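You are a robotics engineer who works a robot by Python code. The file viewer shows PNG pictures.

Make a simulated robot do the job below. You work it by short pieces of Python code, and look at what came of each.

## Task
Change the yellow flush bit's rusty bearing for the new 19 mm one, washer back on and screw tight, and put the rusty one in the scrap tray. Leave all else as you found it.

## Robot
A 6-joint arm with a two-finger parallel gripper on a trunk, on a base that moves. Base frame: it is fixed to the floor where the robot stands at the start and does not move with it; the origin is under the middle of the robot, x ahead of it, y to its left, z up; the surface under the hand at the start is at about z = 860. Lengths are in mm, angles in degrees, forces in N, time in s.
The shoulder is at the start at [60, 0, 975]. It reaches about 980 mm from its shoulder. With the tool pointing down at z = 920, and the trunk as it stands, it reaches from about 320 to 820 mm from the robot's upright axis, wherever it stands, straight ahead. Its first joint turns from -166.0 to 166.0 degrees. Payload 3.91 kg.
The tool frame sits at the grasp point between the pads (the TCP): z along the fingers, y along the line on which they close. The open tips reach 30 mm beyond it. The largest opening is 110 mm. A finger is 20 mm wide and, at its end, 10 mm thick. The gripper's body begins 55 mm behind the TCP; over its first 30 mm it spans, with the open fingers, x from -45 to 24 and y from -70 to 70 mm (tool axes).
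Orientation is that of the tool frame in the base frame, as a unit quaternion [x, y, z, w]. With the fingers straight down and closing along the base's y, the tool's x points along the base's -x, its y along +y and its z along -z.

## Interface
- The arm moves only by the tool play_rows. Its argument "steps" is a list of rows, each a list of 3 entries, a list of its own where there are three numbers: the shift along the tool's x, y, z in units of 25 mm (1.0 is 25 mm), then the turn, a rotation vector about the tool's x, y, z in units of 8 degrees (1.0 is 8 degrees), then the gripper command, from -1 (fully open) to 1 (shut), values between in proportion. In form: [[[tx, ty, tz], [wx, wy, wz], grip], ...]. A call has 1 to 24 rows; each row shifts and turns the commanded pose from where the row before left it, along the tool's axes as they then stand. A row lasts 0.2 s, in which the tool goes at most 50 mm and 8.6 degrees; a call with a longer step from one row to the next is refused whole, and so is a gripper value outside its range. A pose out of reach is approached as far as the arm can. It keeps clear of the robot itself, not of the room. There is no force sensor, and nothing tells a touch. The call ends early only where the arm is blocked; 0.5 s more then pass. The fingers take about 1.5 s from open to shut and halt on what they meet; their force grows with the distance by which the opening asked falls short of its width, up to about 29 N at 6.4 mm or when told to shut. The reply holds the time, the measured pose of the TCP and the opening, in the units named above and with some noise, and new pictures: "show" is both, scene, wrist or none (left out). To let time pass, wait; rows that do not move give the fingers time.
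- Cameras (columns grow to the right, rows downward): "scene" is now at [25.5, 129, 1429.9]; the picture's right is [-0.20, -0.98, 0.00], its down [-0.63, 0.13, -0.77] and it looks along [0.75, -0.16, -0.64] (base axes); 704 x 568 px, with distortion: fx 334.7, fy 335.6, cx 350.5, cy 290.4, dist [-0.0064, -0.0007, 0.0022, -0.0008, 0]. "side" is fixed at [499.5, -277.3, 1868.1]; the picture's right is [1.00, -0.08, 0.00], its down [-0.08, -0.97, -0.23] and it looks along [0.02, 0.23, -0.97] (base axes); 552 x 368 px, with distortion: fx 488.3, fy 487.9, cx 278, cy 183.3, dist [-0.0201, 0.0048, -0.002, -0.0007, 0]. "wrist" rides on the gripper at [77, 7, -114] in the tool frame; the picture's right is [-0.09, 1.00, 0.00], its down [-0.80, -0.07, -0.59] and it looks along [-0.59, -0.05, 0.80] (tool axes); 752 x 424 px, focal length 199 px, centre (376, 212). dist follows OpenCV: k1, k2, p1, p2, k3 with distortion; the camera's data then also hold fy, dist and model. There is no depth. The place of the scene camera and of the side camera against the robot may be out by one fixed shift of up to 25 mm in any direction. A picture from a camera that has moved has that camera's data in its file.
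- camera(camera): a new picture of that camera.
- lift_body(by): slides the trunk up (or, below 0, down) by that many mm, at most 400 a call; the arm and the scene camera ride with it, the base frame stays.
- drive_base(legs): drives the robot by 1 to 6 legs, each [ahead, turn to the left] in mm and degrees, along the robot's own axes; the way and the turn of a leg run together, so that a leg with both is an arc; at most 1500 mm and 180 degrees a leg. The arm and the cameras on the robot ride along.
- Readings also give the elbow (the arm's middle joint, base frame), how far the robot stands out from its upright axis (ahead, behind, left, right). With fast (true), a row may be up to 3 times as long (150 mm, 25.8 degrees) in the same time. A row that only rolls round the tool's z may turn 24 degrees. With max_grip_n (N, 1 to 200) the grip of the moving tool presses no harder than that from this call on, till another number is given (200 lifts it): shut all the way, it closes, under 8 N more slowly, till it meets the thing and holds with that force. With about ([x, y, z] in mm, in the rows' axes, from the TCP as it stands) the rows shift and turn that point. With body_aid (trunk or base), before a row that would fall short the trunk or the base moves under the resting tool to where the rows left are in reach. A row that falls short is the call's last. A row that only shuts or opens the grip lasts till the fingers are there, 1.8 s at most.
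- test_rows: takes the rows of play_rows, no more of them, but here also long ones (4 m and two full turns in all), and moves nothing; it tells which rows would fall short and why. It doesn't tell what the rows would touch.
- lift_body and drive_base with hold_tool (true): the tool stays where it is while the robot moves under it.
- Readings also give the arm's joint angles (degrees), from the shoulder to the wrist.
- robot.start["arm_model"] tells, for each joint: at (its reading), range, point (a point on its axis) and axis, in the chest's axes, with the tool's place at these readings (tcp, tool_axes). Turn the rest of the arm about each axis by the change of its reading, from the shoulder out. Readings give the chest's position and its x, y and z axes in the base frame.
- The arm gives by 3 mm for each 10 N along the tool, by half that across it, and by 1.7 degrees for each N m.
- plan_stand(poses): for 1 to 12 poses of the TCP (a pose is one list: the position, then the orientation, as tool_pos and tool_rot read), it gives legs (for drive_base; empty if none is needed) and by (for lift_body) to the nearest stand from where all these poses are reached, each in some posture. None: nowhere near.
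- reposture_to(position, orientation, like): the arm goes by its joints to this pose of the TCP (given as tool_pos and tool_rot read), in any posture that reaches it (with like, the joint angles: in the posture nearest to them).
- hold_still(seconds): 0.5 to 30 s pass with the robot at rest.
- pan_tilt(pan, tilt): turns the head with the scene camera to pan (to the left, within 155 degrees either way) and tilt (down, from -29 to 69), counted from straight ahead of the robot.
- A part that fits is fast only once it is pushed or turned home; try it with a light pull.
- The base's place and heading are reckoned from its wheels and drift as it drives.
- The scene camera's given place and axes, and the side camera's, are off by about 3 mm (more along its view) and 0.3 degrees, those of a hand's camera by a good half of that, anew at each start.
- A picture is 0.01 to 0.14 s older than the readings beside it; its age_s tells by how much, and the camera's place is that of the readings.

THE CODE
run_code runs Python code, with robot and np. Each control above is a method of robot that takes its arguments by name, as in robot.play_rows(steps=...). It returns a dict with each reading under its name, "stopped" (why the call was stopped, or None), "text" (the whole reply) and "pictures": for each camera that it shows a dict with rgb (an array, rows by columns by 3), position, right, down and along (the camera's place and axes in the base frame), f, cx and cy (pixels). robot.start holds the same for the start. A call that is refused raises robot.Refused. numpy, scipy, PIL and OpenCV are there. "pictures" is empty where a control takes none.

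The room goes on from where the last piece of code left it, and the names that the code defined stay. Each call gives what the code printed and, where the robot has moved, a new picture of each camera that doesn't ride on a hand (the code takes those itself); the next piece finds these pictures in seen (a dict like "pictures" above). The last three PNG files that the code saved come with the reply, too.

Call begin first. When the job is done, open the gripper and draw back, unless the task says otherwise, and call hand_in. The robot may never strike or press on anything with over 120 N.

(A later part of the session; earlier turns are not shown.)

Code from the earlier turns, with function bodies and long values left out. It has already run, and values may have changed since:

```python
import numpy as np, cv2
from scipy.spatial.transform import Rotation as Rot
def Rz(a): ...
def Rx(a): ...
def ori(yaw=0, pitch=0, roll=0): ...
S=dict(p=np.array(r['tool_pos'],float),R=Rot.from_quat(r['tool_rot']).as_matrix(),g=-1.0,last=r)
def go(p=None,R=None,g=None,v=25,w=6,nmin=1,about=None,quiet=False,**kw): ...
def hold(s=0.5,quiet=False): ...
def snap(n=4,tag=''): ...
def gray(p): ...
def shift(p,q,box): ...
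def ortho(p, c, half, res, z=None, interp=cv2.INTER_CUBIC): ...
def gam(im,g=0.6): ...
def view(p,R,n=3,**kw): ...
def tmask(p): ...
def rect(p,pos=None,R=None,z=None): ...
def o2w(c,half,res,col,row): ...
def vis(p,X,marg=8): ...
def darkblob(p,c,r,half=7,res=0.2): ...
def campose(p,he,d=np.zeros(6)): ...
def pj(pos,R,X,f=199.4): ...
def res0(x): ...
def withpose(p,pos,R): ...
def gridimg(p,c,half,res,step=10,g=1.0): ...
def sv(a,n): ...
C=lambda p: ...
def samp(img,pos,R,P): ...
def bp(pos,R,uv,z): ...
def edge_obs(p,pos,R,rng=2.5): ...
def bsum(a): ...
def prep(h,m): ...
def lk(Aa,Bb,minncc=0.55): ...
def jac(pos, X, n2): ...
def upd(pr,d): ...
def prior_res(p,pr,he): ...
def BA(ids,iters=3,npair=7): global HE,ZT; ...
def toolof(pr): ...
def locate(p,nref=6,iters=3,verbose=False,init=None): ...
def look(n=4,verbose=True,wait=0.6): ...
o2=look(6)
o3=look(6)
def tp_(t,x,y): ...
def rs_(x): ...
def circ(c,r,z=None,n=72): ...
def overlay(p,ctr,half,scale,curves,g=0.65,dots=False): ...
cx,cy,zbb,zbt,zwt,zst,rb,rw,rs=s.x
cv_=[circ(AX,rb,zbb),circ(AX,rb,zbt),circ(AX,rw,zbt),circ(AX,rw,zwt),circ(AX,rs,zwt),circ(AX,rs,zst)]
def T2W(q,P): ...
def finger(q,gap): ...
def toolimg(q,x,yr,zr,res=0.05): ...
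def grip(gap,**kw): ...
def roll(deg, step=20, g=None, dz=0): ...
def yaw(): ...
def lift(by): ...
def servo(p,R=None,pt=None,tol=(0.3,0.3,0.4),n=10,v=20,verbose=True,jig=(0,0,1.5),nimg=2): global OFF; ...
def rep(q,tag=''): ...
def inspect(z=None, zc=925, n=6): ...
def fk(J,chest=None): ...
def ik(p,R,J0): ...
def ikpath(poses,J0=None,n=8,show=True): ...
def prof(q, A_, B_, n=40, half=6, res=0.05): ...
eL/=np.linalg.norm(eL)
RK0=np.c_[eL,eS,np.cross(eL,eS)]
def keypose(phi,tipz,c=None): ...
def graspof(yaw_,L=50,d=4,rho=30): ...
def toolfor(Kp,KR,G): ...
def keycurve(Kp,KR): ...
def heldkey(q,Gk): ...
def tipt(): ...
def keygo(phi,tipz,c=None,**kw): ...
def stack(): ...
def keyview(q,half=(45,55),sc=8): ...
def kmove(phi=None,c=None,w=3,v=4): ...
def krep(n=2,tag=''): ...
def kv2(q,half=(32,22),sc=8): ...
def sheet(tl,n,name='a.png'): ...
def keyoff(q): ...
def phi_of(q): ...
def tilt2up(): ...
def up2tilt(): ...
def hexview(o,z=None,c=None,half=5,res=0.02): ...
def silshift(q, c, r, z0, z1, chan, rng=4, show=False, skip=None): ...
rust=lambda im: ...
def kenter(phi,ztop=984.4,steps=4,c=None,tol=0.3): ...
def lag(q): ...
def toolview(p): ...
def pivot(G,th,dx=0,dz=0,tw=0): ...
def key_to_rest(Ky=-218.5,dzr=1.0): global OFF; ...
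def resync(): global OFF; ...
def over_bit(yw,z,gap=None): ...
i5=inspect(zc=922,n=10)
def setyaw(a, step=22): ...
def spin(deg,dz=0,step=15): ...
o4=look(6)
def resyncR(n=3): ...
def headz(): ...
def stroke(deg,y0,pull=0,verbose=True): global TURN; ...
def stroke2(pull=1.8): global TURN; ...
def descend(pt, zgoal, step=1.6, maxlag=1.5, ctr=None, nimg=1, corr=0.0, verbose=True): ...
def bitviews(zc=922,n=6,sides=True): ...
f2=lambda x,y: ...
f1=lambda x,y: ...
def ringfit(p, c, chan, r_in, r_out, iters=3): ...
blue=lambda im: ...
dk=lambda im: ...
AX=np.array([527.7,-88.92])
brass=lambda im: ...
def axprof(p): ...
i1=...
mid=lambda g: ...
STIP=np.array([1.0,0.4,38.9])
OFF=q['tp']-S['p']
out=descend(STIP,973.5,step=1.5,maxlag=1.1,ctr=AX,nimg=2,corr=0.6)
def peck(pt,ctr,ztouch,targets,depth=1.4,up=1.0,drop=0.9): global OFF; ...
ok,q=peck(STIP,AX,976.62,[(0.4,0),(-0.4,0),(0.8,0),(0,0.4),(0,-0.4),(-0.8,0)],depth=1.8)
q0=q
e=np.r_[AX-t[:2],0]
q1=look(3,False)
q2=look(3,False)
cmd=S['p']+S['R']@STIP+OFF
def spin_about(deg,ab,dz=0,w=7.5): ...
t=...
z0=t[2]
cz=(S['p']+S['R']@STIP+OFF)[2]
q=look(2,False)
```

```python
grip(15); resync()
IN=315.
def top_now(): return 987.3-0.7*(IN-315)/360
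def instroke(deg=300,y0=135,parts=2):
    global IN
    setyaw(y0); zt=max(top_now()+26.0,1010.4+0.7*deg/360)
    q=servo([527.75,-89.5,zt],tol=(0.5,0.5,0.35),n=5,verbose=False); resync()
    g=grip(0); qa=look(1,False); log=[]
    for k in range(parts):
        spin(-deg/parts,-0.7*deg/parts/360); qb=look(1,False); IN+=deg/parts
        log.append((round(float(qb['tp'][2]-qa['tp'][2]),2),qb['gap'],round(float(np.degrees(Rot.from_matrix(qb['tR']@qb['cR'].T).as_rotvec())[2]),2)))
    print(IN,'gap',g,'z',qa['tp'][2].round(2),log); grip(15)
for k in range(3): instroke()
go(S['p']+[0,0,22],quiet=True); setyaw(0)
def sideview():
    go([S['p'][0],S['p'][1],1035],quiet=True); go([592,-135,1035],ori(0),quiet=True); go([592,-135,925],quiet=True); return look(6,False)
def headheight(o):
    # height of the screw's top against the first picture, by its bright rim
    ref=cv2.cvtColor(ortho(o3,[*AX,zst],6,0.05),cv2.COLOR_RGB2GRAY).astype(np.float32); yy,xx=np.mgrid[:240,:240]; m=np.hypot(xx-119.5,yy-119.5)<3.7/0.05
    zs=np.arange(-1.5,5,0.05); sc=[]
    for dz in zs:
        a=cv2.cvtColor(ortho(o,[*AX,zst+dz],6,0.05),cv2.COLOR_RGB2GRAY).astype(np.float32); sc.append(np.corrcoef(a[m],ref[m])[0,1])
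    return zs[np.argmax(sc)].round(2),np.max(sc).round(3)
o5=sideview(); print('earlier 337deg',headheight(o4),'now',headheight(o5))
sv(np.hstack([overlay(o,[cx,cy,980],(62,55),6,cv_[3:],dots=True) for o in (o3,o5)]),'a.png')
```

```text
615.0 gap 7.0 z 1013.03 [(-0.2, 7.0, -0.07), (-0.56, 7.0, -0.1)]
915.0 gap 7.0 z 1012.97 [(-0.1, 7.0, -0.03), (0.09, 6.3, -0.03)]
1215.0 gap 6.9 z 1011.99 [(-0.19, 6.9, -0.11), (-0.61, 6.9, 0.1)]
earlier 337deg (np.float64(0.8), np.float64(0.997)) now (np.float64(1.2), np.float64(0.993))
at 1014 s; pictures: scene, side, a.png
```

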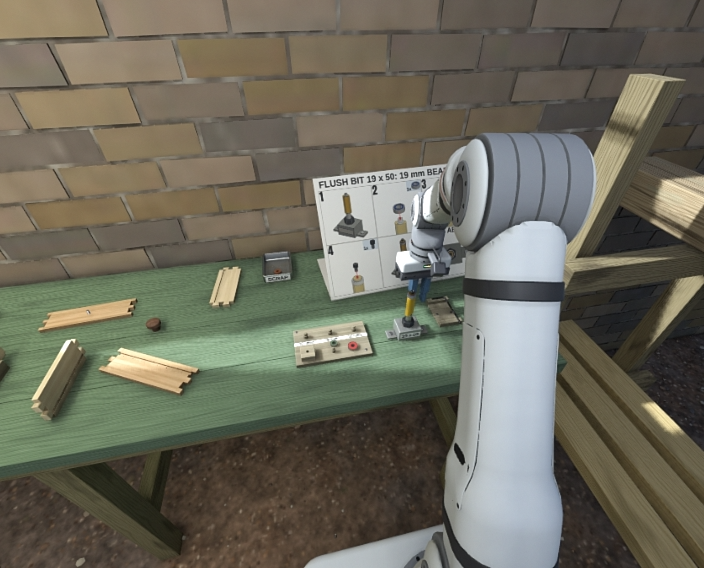

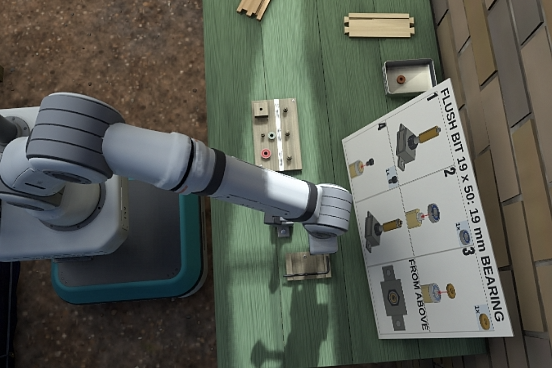

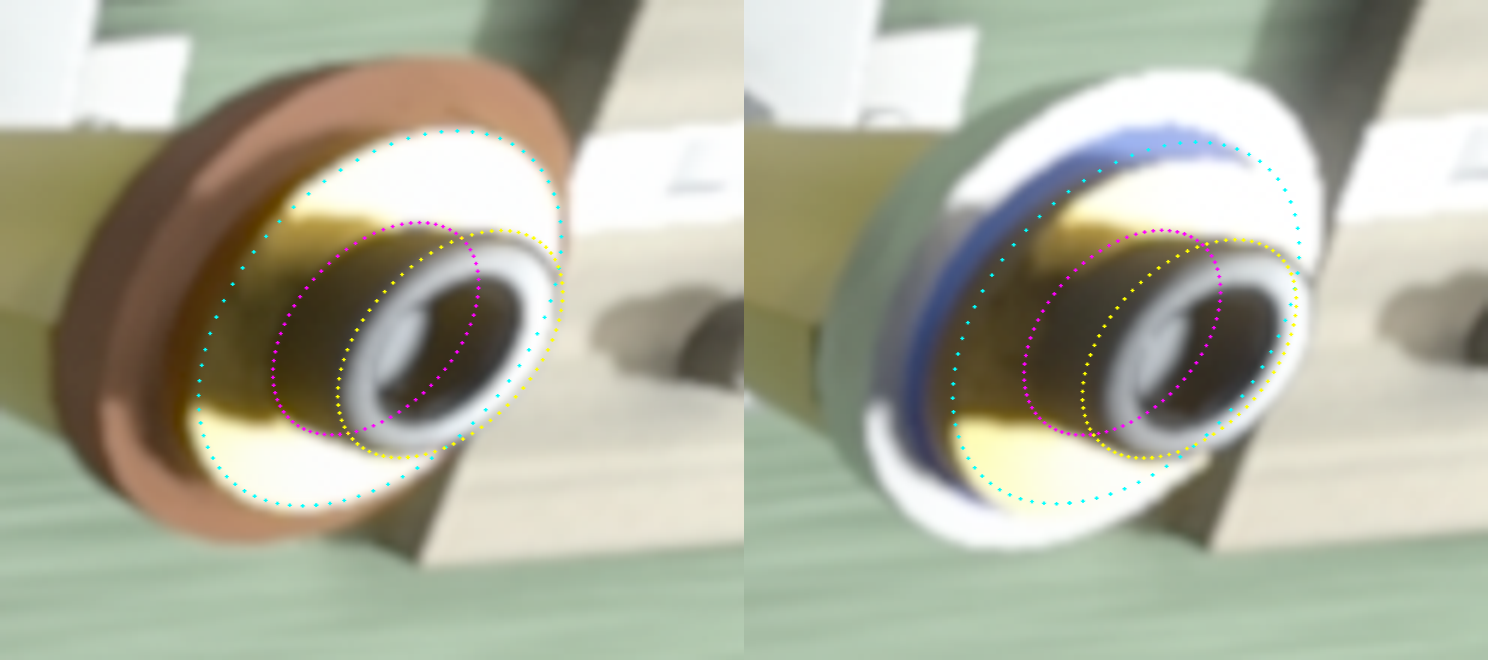

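```python
go([597,-92,922],quiet=True,v=15); i6=look(8)
print(ringfit(i6,[*AX,zwt-0.1],lambda im:im[...,0]-im[...,2],None,7.0),ringfit(i5,[*AX,zwt-0.1],lambda im:-(im[...,0]-im[...,1]),None,7.0))
sv(np.hstack([gridimg(i6,[*AX,zwt-0.1],11,0.044,2,0.6),hexview(i6,zst+1.2)]),'a.png')
```

```text
tool [597.8  -91.36 922.63] -cmd [0.8  0.64 0.63] -meas [-0.4 -0.3 -1. ] rot-cmd [-0.04 -0.15 -0.04] sd [0.08 0.09 0.08] n 1077 21 gap 14.9
(array([528.46168666, -88.5125694 , 979.63664707]), array([0.        , 6.86195039]), np.float64(0.0372700422352565)) (array([527.6296714 , -88.90676563, 979.63664707]), array([0.        , 6.99310658]), np.float64(0.0469809358279171))
at 1016 s; pictures: scene, side, a.png
```

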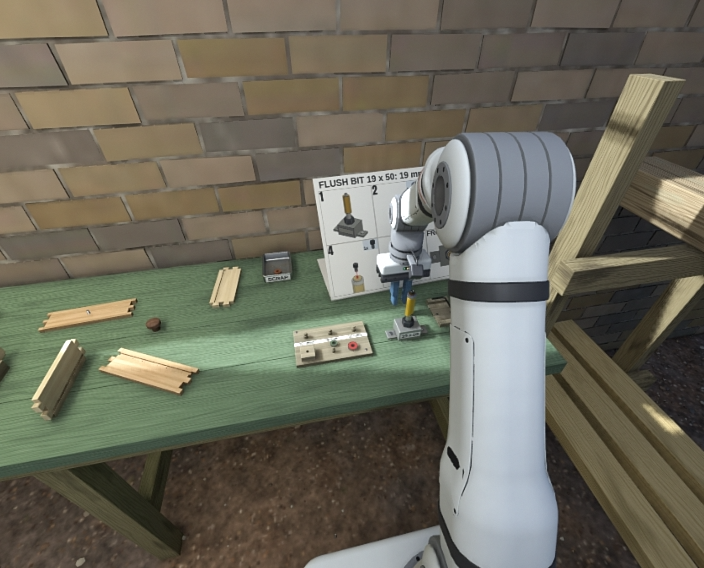

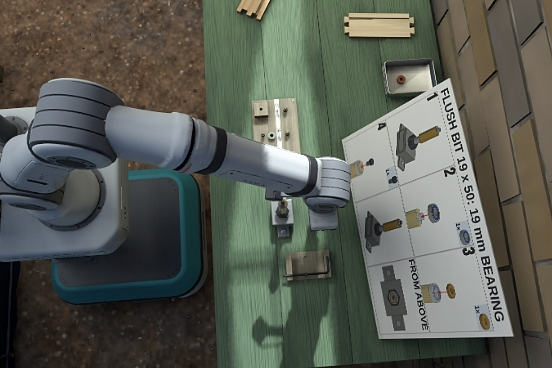

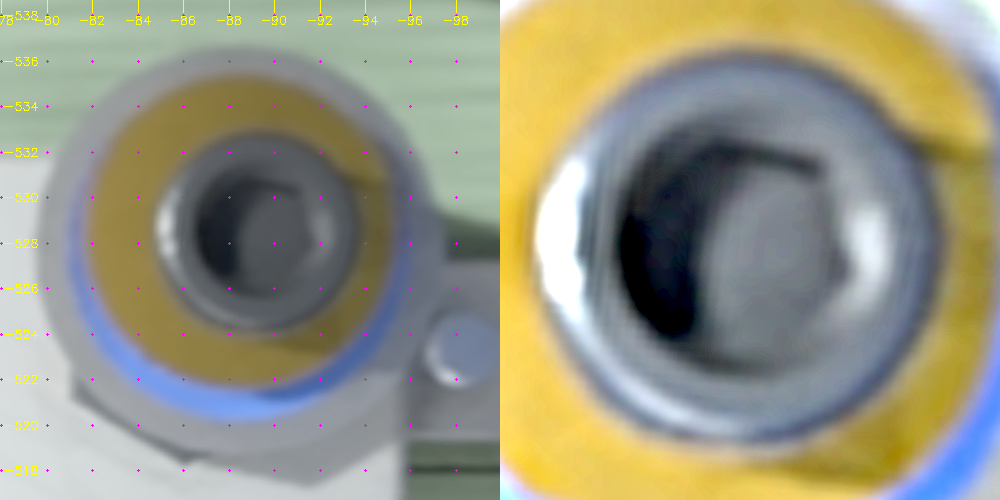

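```python
go([597,-92,1035],quiet=True); grip(20); go([527.7,-89.2,1035],ori(-60),quiet=True,w=8); S['yaw']=-60.; go([527.7,-89.2,1018],quiet=True)
q=servo([527.5,-89.2,1012],tol=(0.5,0.5,0.7),v=3)
q=servo([527.5,-89.2,1007.6],tol=(0.2,0.25,0.35),v=2,n=14)
print(grip(0,max_grip_n=8)); q=look(2,False); rep(q); grip(20); go(S['p']+[0,0,14],quiet=True,v=4); resync()
i7=inspect(zc=922,n=8)
print(ringfit(i7,[*AX,zwt-0.1],lambda im:im[...,0]-im[...,2],None,7.0))
sv(np.hstack([gridimg(i7,[*AX,zwt-0.1],11,0.044,2,0.6),hexview(i7,zst+1.2)]),'a.png')
```

```text
servo 3 err [-0.18  0.29 -0.59] off [-0.12  0.31  0.97] rot [ 0.05 -0.16  0.11] sd [0.12 0.13 0.07] gap 19.9
servo 11 err [-0.04  0.16  0.04] off [ 0.52 -0.25  0.97] rot [ 0.01 -0.17  0.11] sd [0.12 0.13 0.07] gap 19.9
12.7
 tool [ 527.16  -88.84 1007.63] -cmd [0.04 0.23 0.86] rot-cmd [ 0.   -0.15  0.1 ] gap 12.7 t 1041.9
(array([527.61465532, -89.19433891, 979.63664707]), array([0.        , 6.83914124]), np.float64(0.03659827340958055))
at 1049 s; pictures: scene, side, a.png
```

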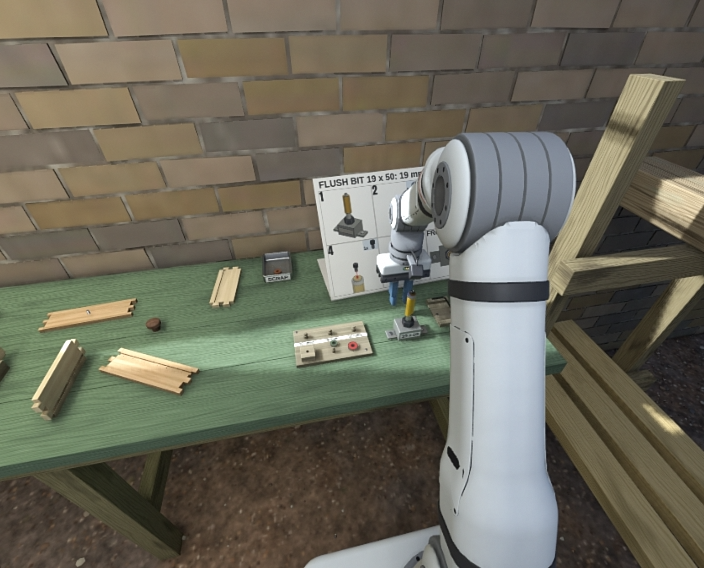

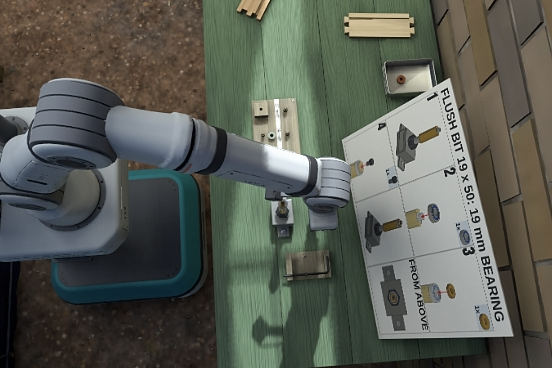

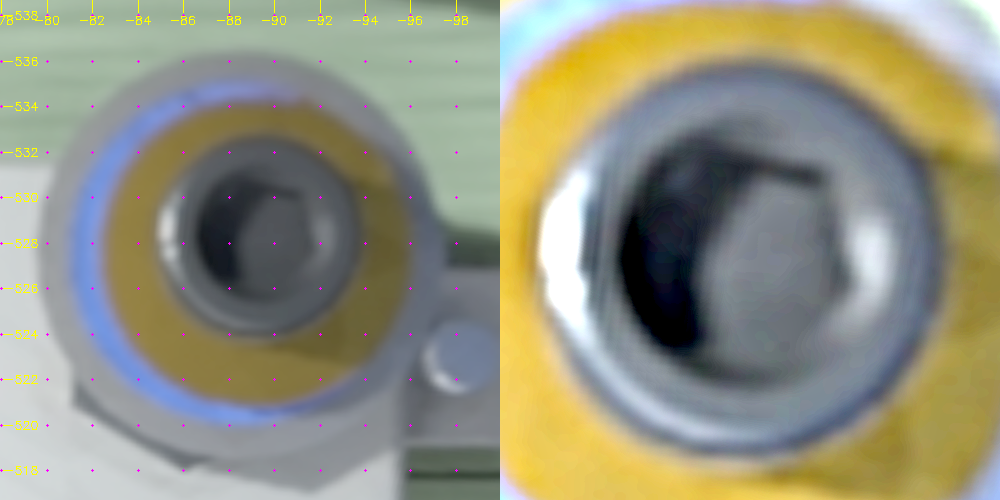

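```python
go([597,-92,1035],quiet=True); grip(15,max_grip_n=200); go([527.75,-89.5,1035],ori(0),quiet=True); S['yaw']=0.; go([527.75,-89.5,1017],quiet=True)
def finestroke(y0,deg,step,zt,stop=True):
    global IN
    setyaw(y0); q=servo([527.75,-89.5,zt],tol=(0.45,0.45,0.3),n=8,verbose=False); resync()
    g0=grip(0); qa=look(1,False); print('start',g0,qa['tp'].round(2)); L=[]
    for k in range(int(round(deg/step))):
        spin(-step,-0.7*step/360,step=8); IN+=step; qb=look(1,False); rz=np.degrees(Rot.from_matrix(qb['tR']@qb['cR'].T).as_rotvec())[2]
        L.append(qb['gap']); print(f"{IN:.0f} yaw {S['yaw']:.0f} gap {qb['gap']} dz {qb['tp'][2]-qa['tp'][2]:.2f} rz {rz:.2f} J7err {qb['J'][6]+qb['J'][0]+S['yaw']:.1f}")
        if stop and qb['gap']>min(L)+0.35 and qb['gap']>7.15: return True
    return False
seated=finestroke(135,300,50,1011.3)
print(seated)
```

```text
start 6.7 [ 527.57  -89.33 1012.27]
1265 yaw 85 gap 6.0 dz -0.33 rz -0.03 J7err 0.2
1315 yaw 35 gap 6.0 dz -0.18 rz 0.23 J7err -0.2
1365 yaw -15 gap 6.0 dz -0.03 rz -0.28 J7err 0.2
1415 yaw -65 gap 6.0 dz -0.24 rz -0.17 J7err 0.1
1465 yaw -115 gap 6.0 dz -0.60 rz 0.24 J7err -0.2
1515 yaw -165 gap 6.0 dz -0.36 rz 0.06 J7err -0.1
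False
at 1079 s; pictures: scene, side
```

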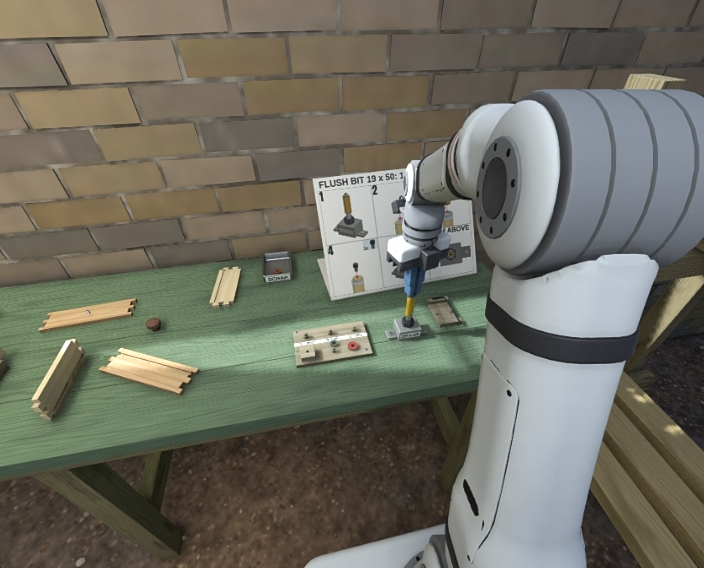

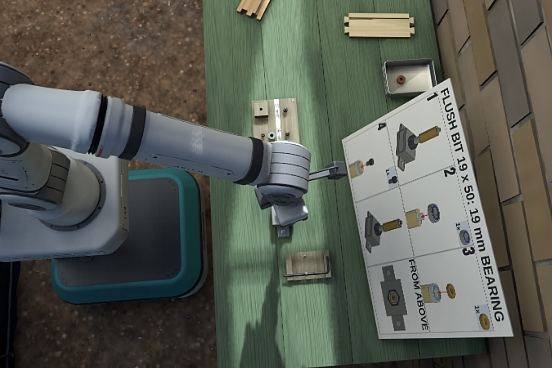

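```python
grip(15)
seated=finestroke(135,300,15,1010.35)
print(seated)
```

```text
start 6.8 [ 527.86  -89.48 1010.34]
1530 yaw 120 gap 6.8 dz -0.14 rz 0.29 J7err -0.1
1545 yaw 105 gap 6.8 dz -0.29 rz 0.19 J7err -0.1
1560 yaw 90 gap 6.8 dz -0.35 rz 0.28 J7err -0.3
1575 yaw 75 gap 6.8 dz -0.38 rz 0.09 J7err -0.1
1590 yaw 60 gap 6.8 dz -0.28 rz 0.01 J7err 0.1
1605 yaw 45 gap 6.8 dz -0.24 rz -0.00 J7err -0.1
1620 yaw 30 gap 6.8 dz -0.07 rz 0.12 J7err -0.3
1635 yaw 15 gap 6.8 dz 0.02 rz 0.15 J7err -0.2
1650 yaw 0 gap 6.8 dz 0.01 rz 0.27 J7err -0.2
1665 yaw -15 gap 6.8 dz 0.11 rz 0.19 J7err -0.1
1680 yaw -30 gap 6.8 dz 0.11 rz 0.34 J7err -0.2
1695 yaw -45 gap 6.8 dz 0.12 rz 0.30 J7err -0.2
1710 yaw -60 gap 6.8 dz -0.01 rz 0.21 J7err -0.3
1725 yaw -75 gap 6.8 dz -0.07 rz 0.39 J7err -0.5
1740 yaw -90 gap 6.8 dz -0.23 rz 0.39 J7err -0.5
1755 yaw -105 gap 6.8 dz -0.36 rz 0.37 J7err -0.5
1770 yaw -120 gap 6.8 dz -0.21 rz 0.03 J7err -0.2
1785 yaw -135 gap 6.8 dz -0.16 rz -0.03 J7err -0.1
1800 yaw -150 gap 6.8 dz -0.04 rz -0.07 J7err -0.1
1815 yaw -165 gap 7.0 dz 0.13 rz -0.04 J7err -0.2
False
at 1114 s; pictures: scene, side
```

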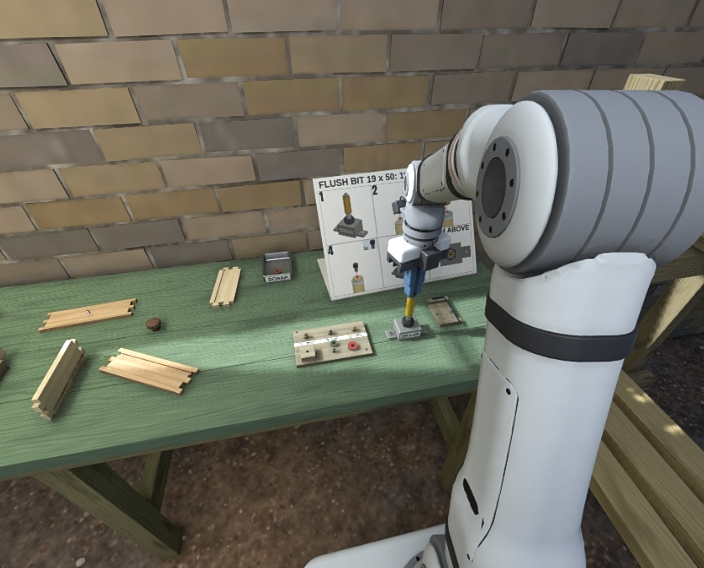

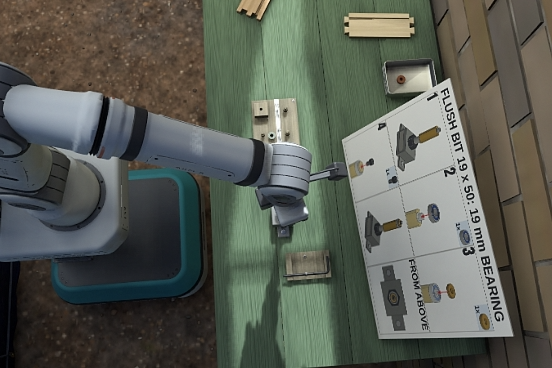

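```python
grip(15); go(S['p']+[0,0,24],quiet=True); setyaw(0)
o6=sideview(); print('height',headheight(o6)); go([597,-92,922],quiet=True,v=15); i8=look(8)
print(ringfit(i8,[*AX,zwt-0.1],lambda im:im[...,0]-im[...,2],None,7.0))
sv(np.hstack([overlay(o,[cx,cy,980],(62,55),6,cv_[3:],dots=True) for o in (o3,o6)]),'a.png')
sv(np.hstack([hexview(o) for o in (i1,i8)]+[gridimg(i8,[*AX,zwt-0.1],11,0.044,2,0.6)]),'b.png')
```

```text
height (np.float64(-0.25), np.float64(0.966))
tool [597.18 -91.26 924.56] -cmd [0.18 0.74 2.56] -meas [-0.7  0.3 -1.2] rot-cmd [ 0.01 -0.28 -0.09] sd [0.08 0.1  0.07] n 1077 21 gap 15.1
(array([527.60326283, -89.1641946 , 979.63664707]), array([0.        , 6.79843565]), np.float64(0.04731796438814784))
Traceback (most recent call last):
  File "code91", line 6, in <module>
    sv(np.hstack([hexview(o) for o in (i1,i8)]+[gridimg(i8,[*AX,zwt-0.1],11,0.044,2,0.6)]),'b.png')
                  ~~~~~~~^^^
  File "code45", line 5, in hexview
    im=ortho(o,[c[0],c[1],zst if z is None else z],half,res).astype(np.float32);
       ~~~~~^^^^^^^^^^^^^^^^^^^^^^^^^^^^^^^^^^^^^^^^^^^^^^^^
  File "code9", line 10, in ortho
    if 'dist' in p: uv=proj(p,P)
       ^^^^^^^^^^^
TypeError: argument of type 'numpy.int64' is not iterable
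at 1123 s; pictures: scene, side, a.png
```

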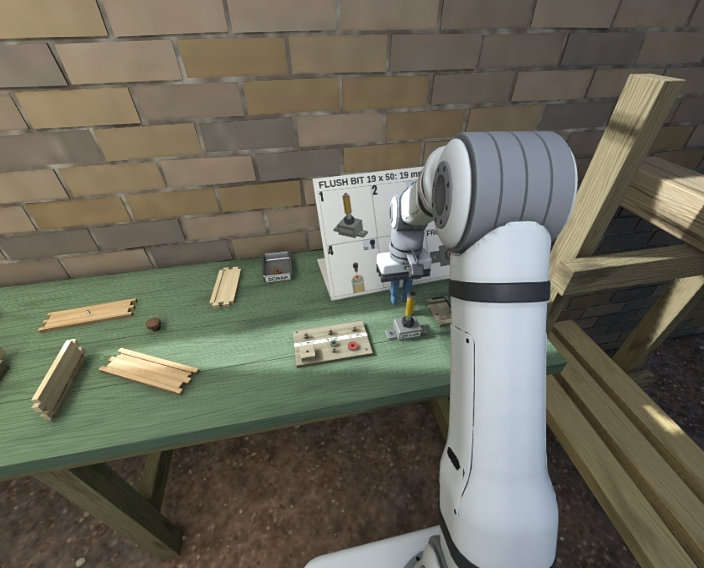

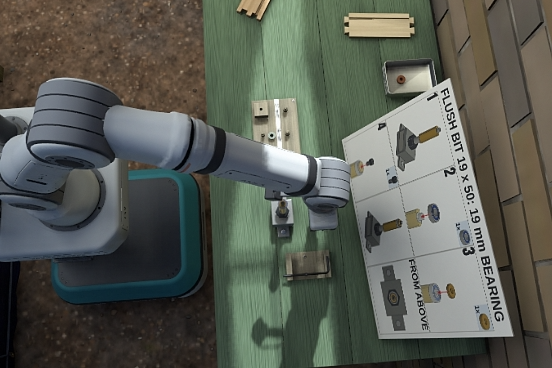

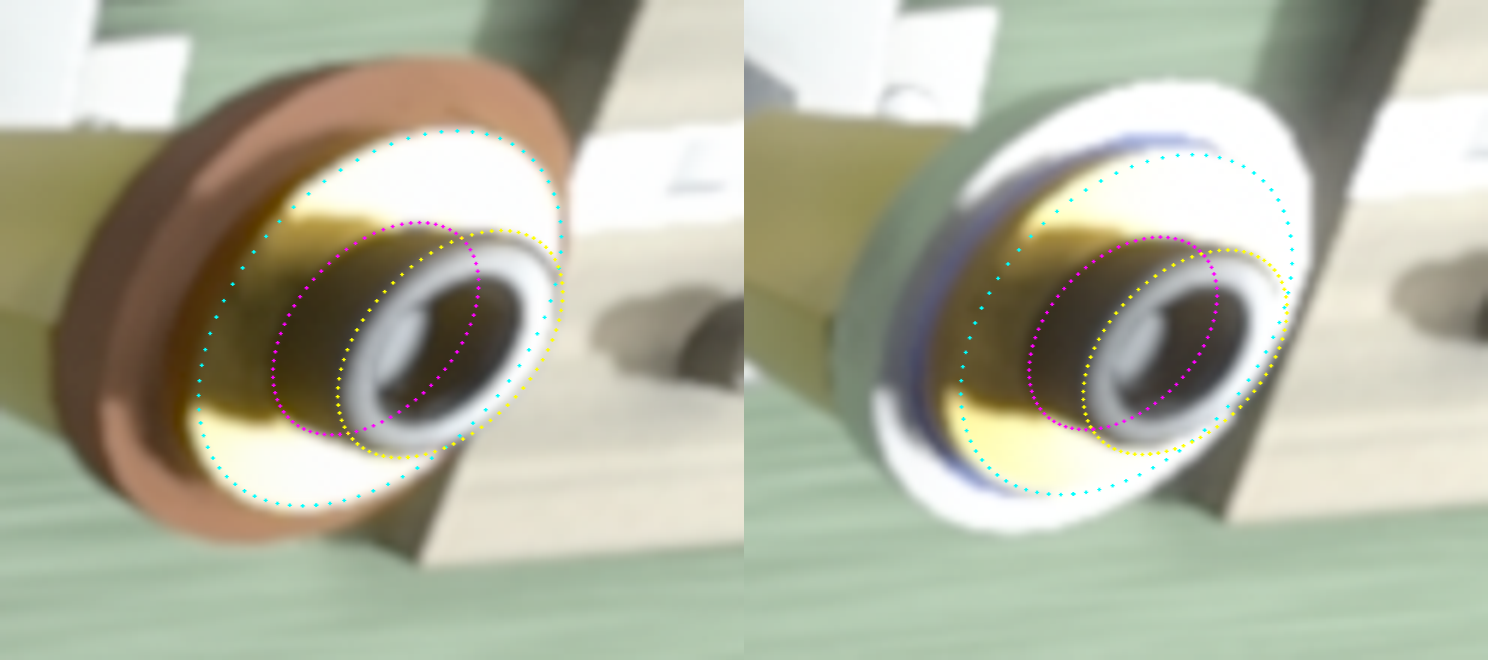

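```python
resync(); OFF=i8['tp']-S['p']; resync()
go([597,-92,1035],quiet=True); go([527.75,-89.5,1035],ori(0),quiet=True); S['yaw']=0.; go([527.75,-89.5,1017],quiet=True)
IN0=IN
finestroke(20,60,6,1010.6,stop=False)
grip(15); go(S['p']+[0,0,24],quiet=True); setyaw(0)
i9=inspect(zc=922,n=10)
sv(np.hstack([hexview(o) for o in (o2,i8,i9)]),'a.png')
```

```text
start 6.7 [ 527.53  -89.63 1010.4 ]
1821 yaw 14 gap 7.2 dz 0.04 rz 0.05 J7err -0.2
1827 yaw 8 gap 7.4 dz 0.09 rz 0.16 J7err -0.2
1833 yaw 2 gap 7.2 dz 0.10 rz 0.26 J7err -0.3
1839 yaw -4 gap 7.1 dz 0.10 rz 0.05 J7err -0.1
1845 yaw -10 gap 7.1 dz 0.09 rz 0.11 J7err -0.2
1851 yaw -16 gap 7.3 dz 0.09 rz 0.01 J7err 0.1
1857 yaw -22 gap 7.0 dz 0.12 rz 0.18 J7err -0.2
1863 yaw -28 gap 7.0 dz 0.11 rz 0.12 J7err -0.1
1869 yaw -34 gap 6.8 dz 0.01 rz -0.01 J7err 0.3
1875 yaw -40 gap 6.8 dz 0.04 rz 0.04 J7err 0.0
at 1155 s; pictures: scene, side, a.png
```

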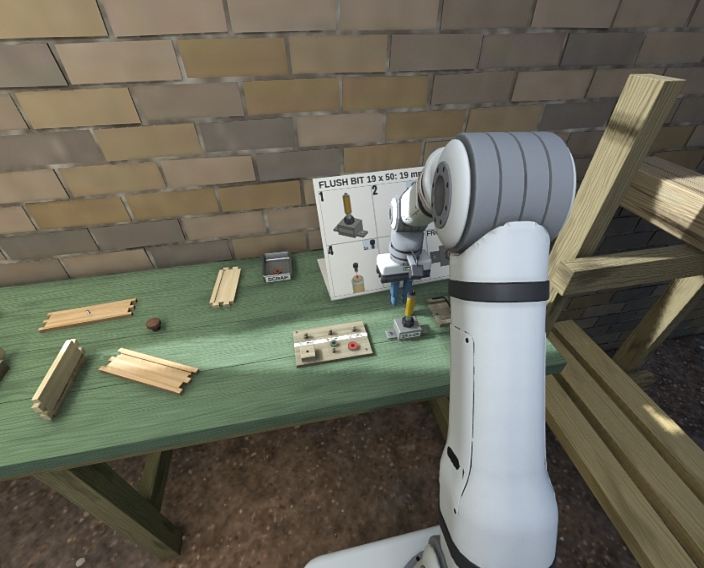

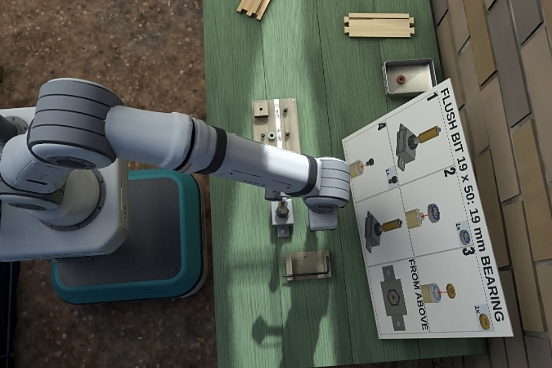

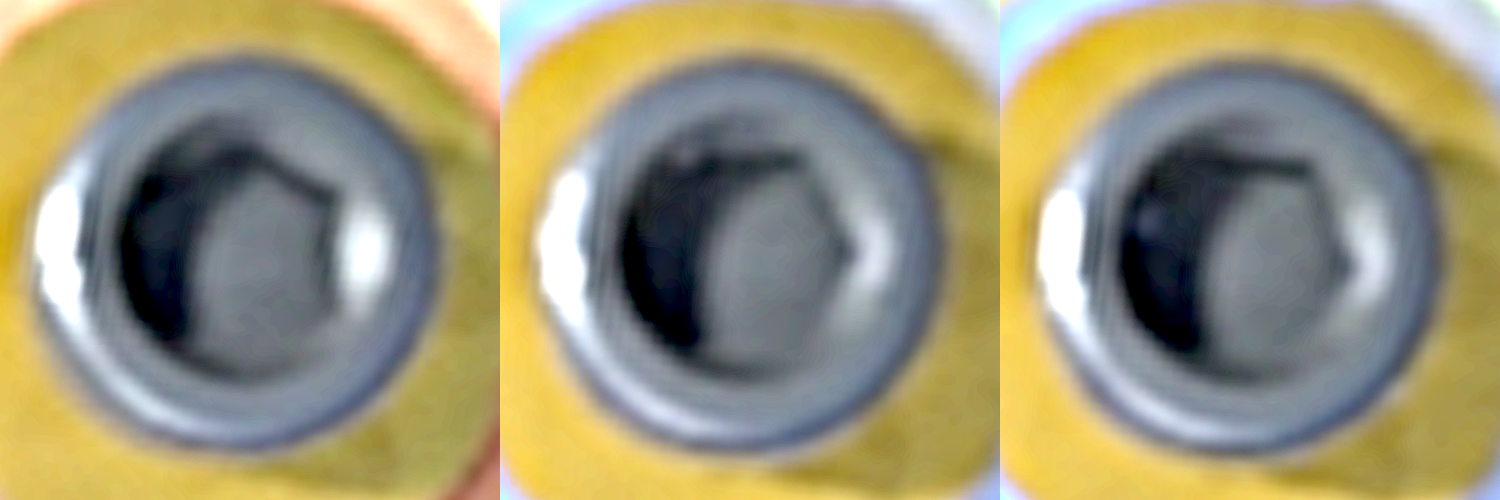

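```python
OFF=i9['tp']-S['p']; resync()
K1=np.array([611.5,-217.1,872.9])
def tilted_grasp(Kp,KR,L,d):
    # hand rolled 30 deg about the long arm, camera on the bend's side
    Rt=np.c_[[-1,0,0],[0,-np.cos(np.radians(30)),0.5],[0,0.5,np.cos(np.radians(30))]]  # key axes in the tool
    R=KR@Rt.T; return Kp+KR[:,0]*L-R@np.array([0,0.4,30-d]),R
pg,Rg=tilted_grasp(K1,RK0,24,4.3); print(pg,np.abs(Rg-graspof(180)[1]).max())
go([597,-92,1040],quiet=True); grip(9); go([570,-200,1040],ori(-60),quiet=True); go([570,-250,1020],ori(-120),quiet=True); go([580,-260,1000],ori(-179.9),quiet=True)
go(pg-Rg[:,2]*55,Rg,quiet=True); q=look(2); OFF=q['tp']-S['p']; resync()
q=servo(pg-Rg[:,2]*9,Rg,v=10,tol=(0.5,0.4,0.5)); rep(q)
sv(overlay(q,K1+eL*30,(60,50),8,keycurve(K1,RK0)+finger(q,q['gap'])),'a.png')
```

```text
[ 587.41879154 -229.44646338  895.35685288] 9.63944222352334e-05
tool [ 588.35 -256.43  943.75] -cmd [1.11 0.51 0.76] -meas [-0.7 -0.  -1.7] rot-cmd [-0.03 -0.24  0.02] sd [0.1  0.21 0.12] n 559 13 gap 9.5
servo 3 err [-0.22  0.34  0.08] off [ 0.25 -0.6  -0.4 ] rot [-0.04 -0.21  0.04] sd [0.09 0.29 0.12] gap 9.5
 tool [ 587.17 -233.61  903.23] -cmd [ 0.11 -0.19 -0.4 ] rot-cmd [-0.04 -0.21  0.04] gap 9.5 t 1172.3
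at 1172 s; pictures: scene, side, a.png
```

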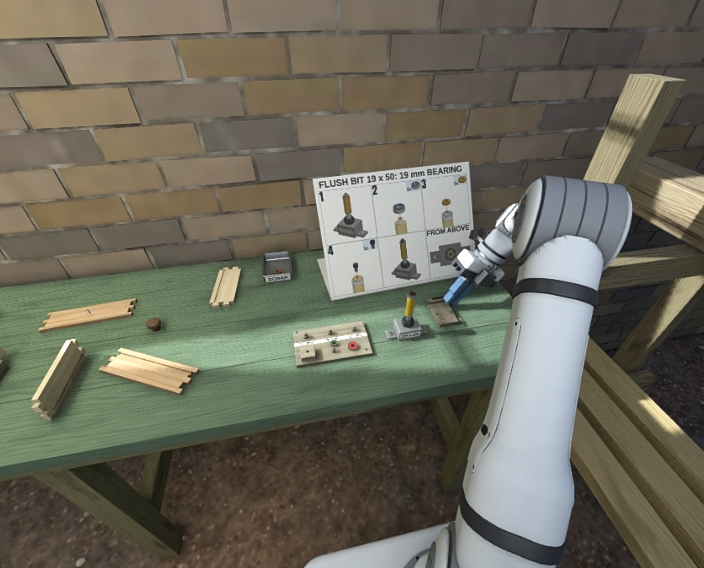

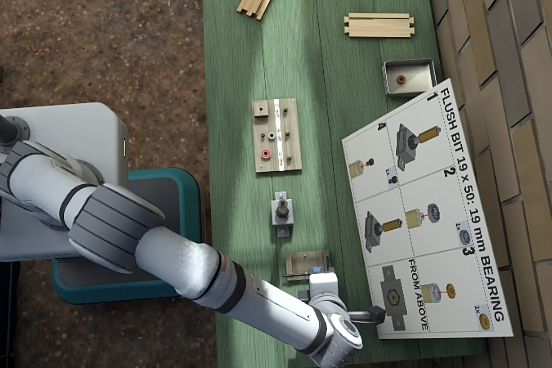

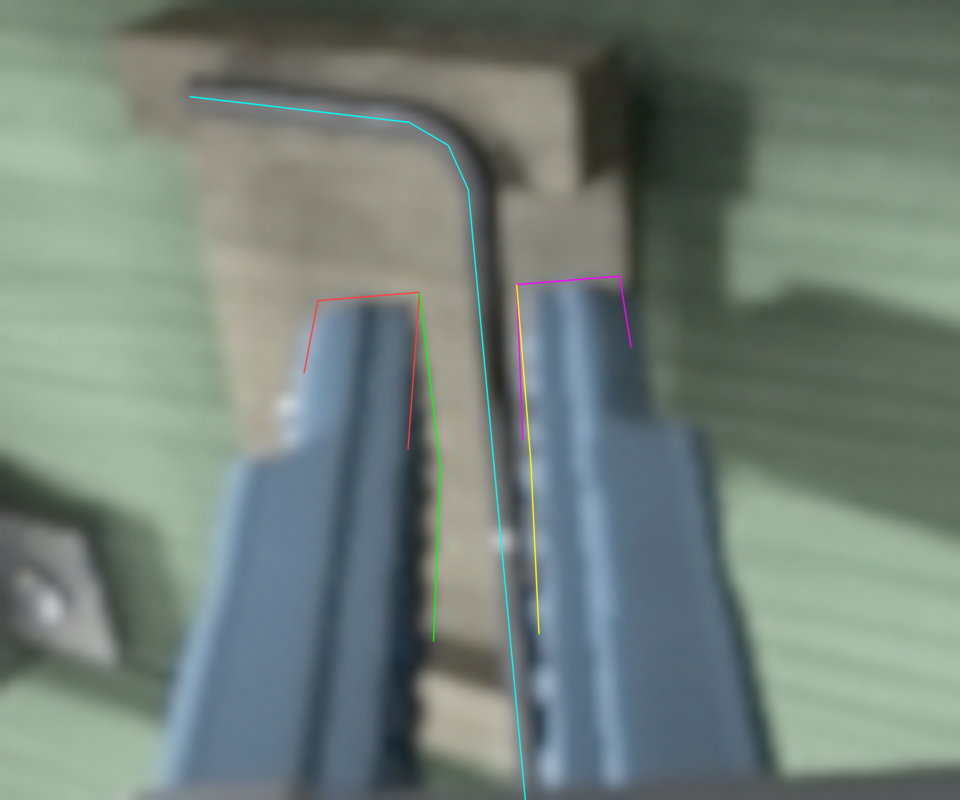

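```python
K1a=K1+[0.1,-0.8,0]; pg,Rg=tilted_grasp(K1a,RK0,24,4.3)
go(pg-Rg[:,2]*3-OFF,quiet=True,v=3); q=look(1,False); OFF=(OFF+q['tp']-S['p'])/2
go(pg-OFF,quiet=True,v=3); qa=look(3,False); print('key axis in tool',qa['tR'].T@(K1a+eL*24-qa['tp']))
print(grip(0)); qb=look(5,False); rep(qb); print('key axis in tool',qb['tR'].T@(K1a+eL*24-qb['tp']))
go(S['p']+[0,0,15],quiet=True,v=4); qc=look(6,False); rep(qc)
Gk=(qb['tR'].T@(K1a-qb['tp']),qb['tR'].T@RK0); print(Gk[0])
sv(np.hstack([overlay(q,T2W(q,[12,-10,30])[0],(38,42),7,keycurve(*heldkey(q,Gk)) if i else keycurve(K1a,RK0)) for i,q in enumerate((qa,qb,qc))]),'a.png')
```

```text
key axis in tool [ 0.20837086  0.88369968 25.65575673]
3.5
 tool [ 587.44 -229.57  895.38] -cmd [-0.09  0.61 -0.61] rot-cmd [-0.03 -0.17  0.07] gap 3.5 t 1175.9
key axis in tool [ 0.03291592  0.97954567 25.38490544]
 tool [ 586.48 -229.57  910.33] -cmd [-1.05  0.61 -0.66] rot-cmd [ 0.04 -0.19  0.03] gap 3.5 t 1177.7
[24.03279393  1.03904486 25.43302748]
at 1178 s; pictures: scene, side, a.png
```

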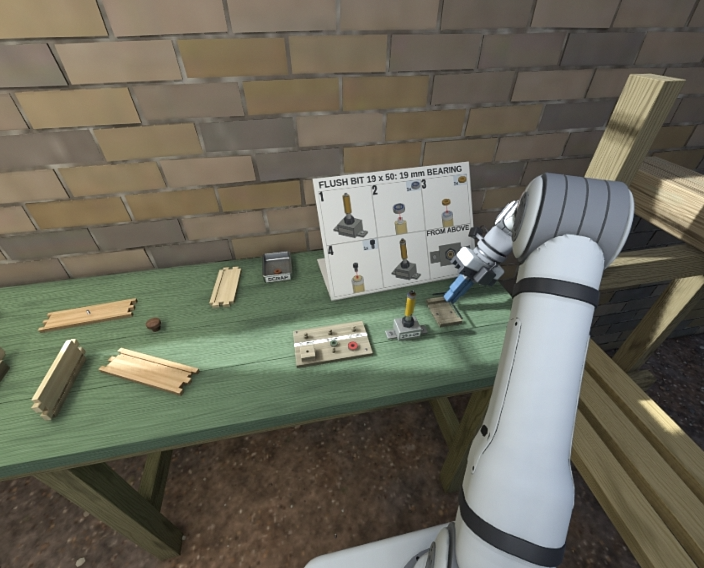

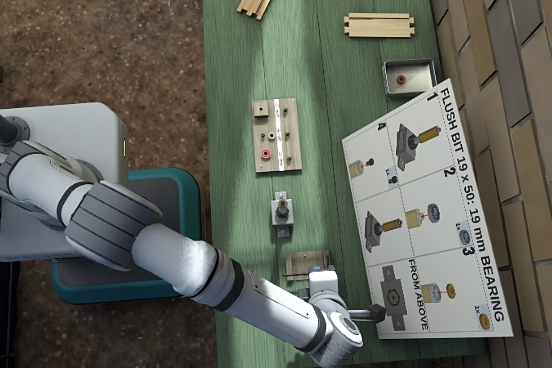

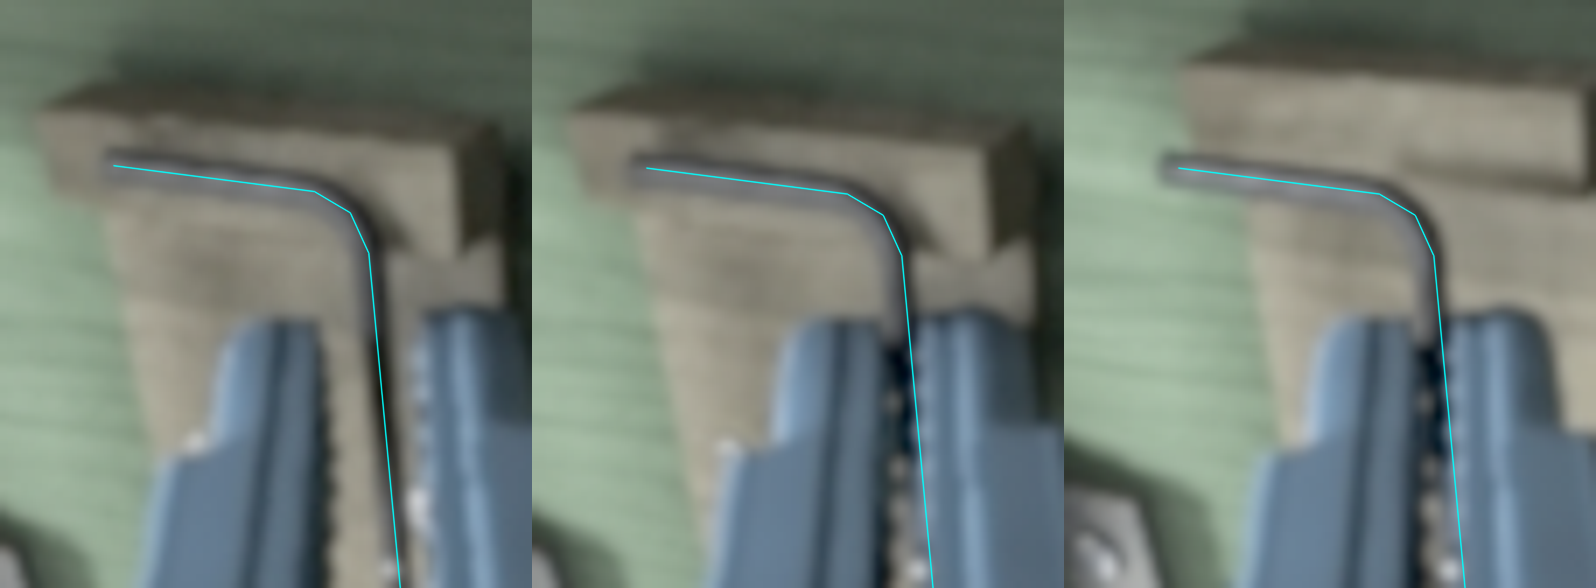

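```python
Gk=(np.array([24.0,0.4,25.6]),Gk[1]); LS=33.0; ZK=882.7
TP=np.array([492.,150.])
path=[(S['p']+[0,0,130],S['R']),([520,-200,1090],ori(-179.9)),([500,-120,1090],ori(-90)),([490,-20,1090],ori(0)),([480,80,1070],ori(90)),([480,120,1050],Rz(-30)@Rx(-15)@ori(180)),toolfor(*keypose(180,960,TP),Gk),toolfor(*keypose(180,875,TP),Gk)]
J=ikpath(path)
```

```text
[ 588. -230. 1041.] J [ 32.  34.   0.  72.  25.  91. 145.] min|J6| 78 maxstep 2  wrist [ 587. -333. 1219.] elbow [ 278. -137. 1286.]
[ 520. -200. 1090.] J [ 24.  14.   0.  91.  -0.  75. 156.] min|J6| 75 maxstep 4  wrist [ 520. -200. 1295.] elbow [ 184.  -54. 1356.]
[ 500. -120. 1090.] J [ 15.   8.   0. 100.  -0.  73.  75.] min|J6| 73 maxstep 10  wrist [ 500. -120. 1295.] elbow [ 148.  -24. 1369.]
[ 490.  -20. 1090.] J [  3.   4.   0. 104.  -0.  72.  -3.] min|J6| 72 maxstep 10  wrist [ 490.  -20. 1295.] elbow [ 127.   -3. 1374.]
[ 480.   80. 1070.] J [-11.   4.   0. 107.  -0.  69. -79.] min|J6| 69 maxstep 10  wrist [ 480.   80. 1275.] elbow [ 128.   13. 1374.]
[ 480.  120. 1050.] J [ -20.   12.    0.  101.  -10.   78. -127.] min|J6| 70 maxstep 6  wrist [ 507.  166. 1248.] elbow [ 174.   42. 1361.]
[ 468.  172. 1005.] J [ -41.   29.    0.  100.  -42.   97. -127.] min|J6| 81 maxstep 5  wrist [ 468.  350. 1108.] elbow [ 231.  147. 1311.]
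[468. 172. 920.] J [ -41.   36.    0.  103.  -41.   89. -120.] min|J6| 89 maxstep 1  wrist [ 468.  350. 1023.] elbow [ 262.  174. 1278.]
at 1178 s; pictures: none, as the robot has not moved
```

```python
resync()
for p_,R_ in path[:-1]: go(p_,R_,quiet=True,v=25,w=7)
q=look(2); OFF=q['tp']-S['p']; resync()
keygo(180,895,TP,v=15); q=look(6); OFF=q['tp']-S['p']; print(T2W(q,tipt()))
HOLE=np.array([500.3,141.5,ZK])
blk=np.array([[485.3,126.3,ZK],[515.2,126.3,ZK],[515.2,156.3,ZK],[485.3,156.3,ZK],[485.3,126.3,ZK]])
sv(overlay(q,T2W(q,tipt())[0]+[0,0,5],(50,45),9,keycurve(*heldkey(q,Gk))+[circ(HOLE,2.75),blk]),'a.png')
```

```text
tool [ 467.42  172.89 1006.35] -cmd [-0.53  0.59  0.89] -meas [-0.9  1.4 -0.8] rot-cmd [-0.04  0.06  0.  ] sd [0.11 0.12 0.1 ] n 504 31 gap 3.5
tool [467.55 171.99 939.87] -cmd [-0.4  -0.31 -0.6 ] -meas [-1.6  0.6 -1.1] rot-cmd [ 0.04  0.02 -0.04] sd [0.08 0.12 0.1 ] n 348 22 gap 3.5
[[491.5652626  149.70082665 894.38049145]]
at 1197 s; pictures: scene, side, a.png
```

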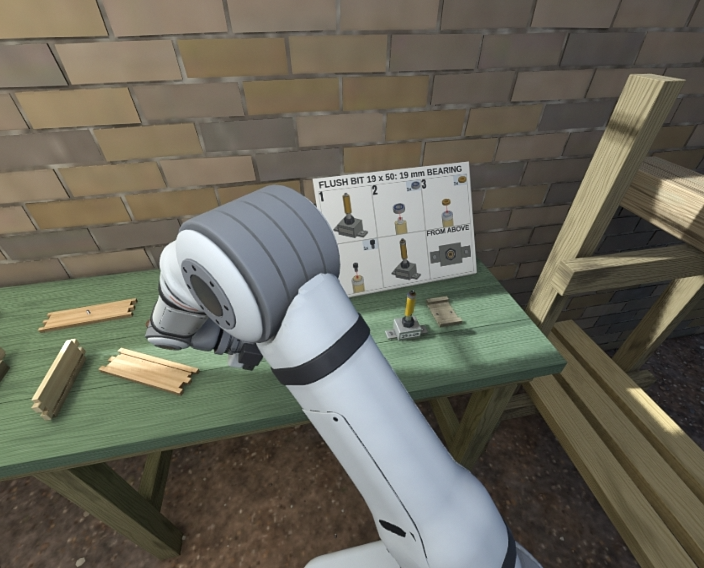

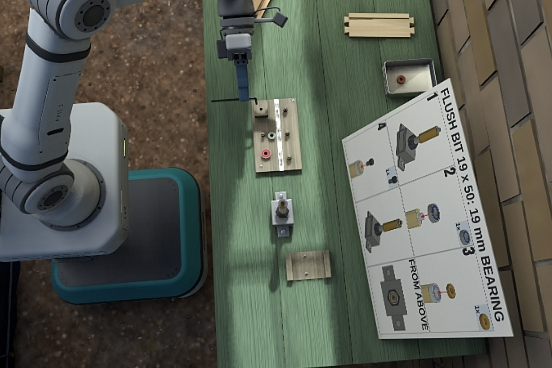

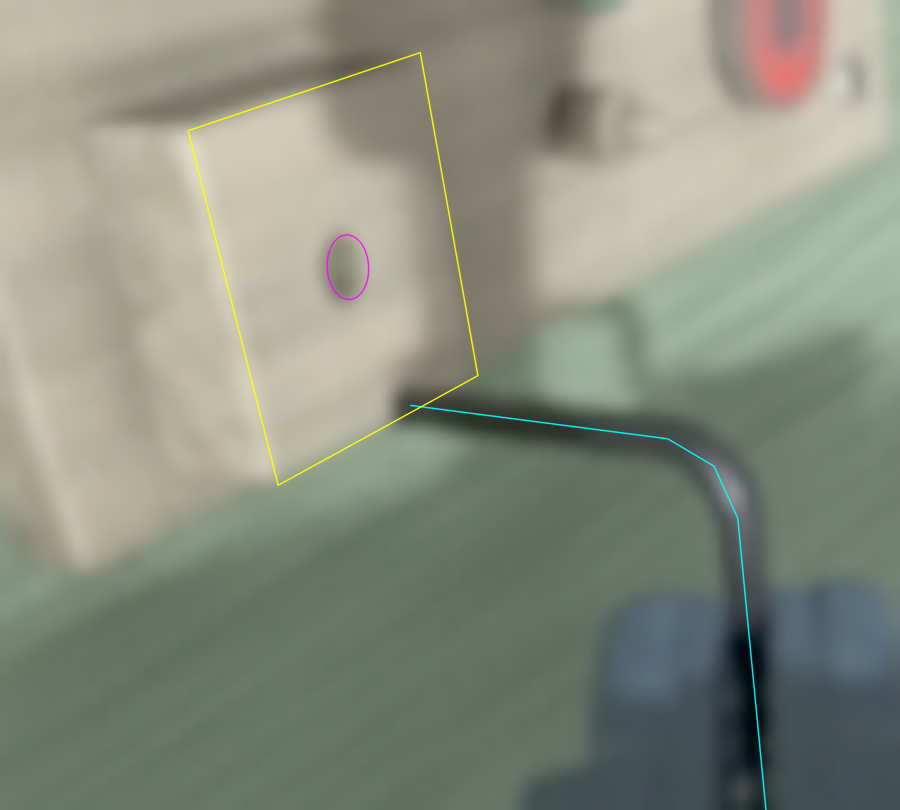

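```python
import inspect as _insp
names=['go','play','grip','look','rep','servo','resync','descend','peck','T2W','overlay','keypose','toolfor','tipt','heldkey','keycurve','keygo','kenter','kmove','krep','kv2','keyoff','pivot','tilted_grasp','tilt2up','up2tilt','key_to_rest','spin_about','hexview','inspect','setyaw','spin','roll','ori','ikpath','sv','toolview','ortho','sheet']
q=look(3,False); rep(q); print('tip',T2W(q,tipt())[0].round(2))
def kb(q,half=(45,34),sc=7,c=None):
    return overlay(q,np.r_[HOLE[:2],ZK+10] if c is None else c,half,sc,[keycurve(*heldkey(q,Gk))[0],circ(HOLE,2.75,ZK,24)],g=0.7)
sv(q['rgb'],'b.png'); sv(kb(q),'a.png')
```

```text
tool [467.57 172.   939.89] -cmd [-0.38 -0.31 -0.58] rot-cmd [ 0.04  0.02 -0.02] gap 3.5 t 1197.5
tip [491.59 149.71 894.39]
at 1197 s; pictures: scene, side, b.png, a.png
```

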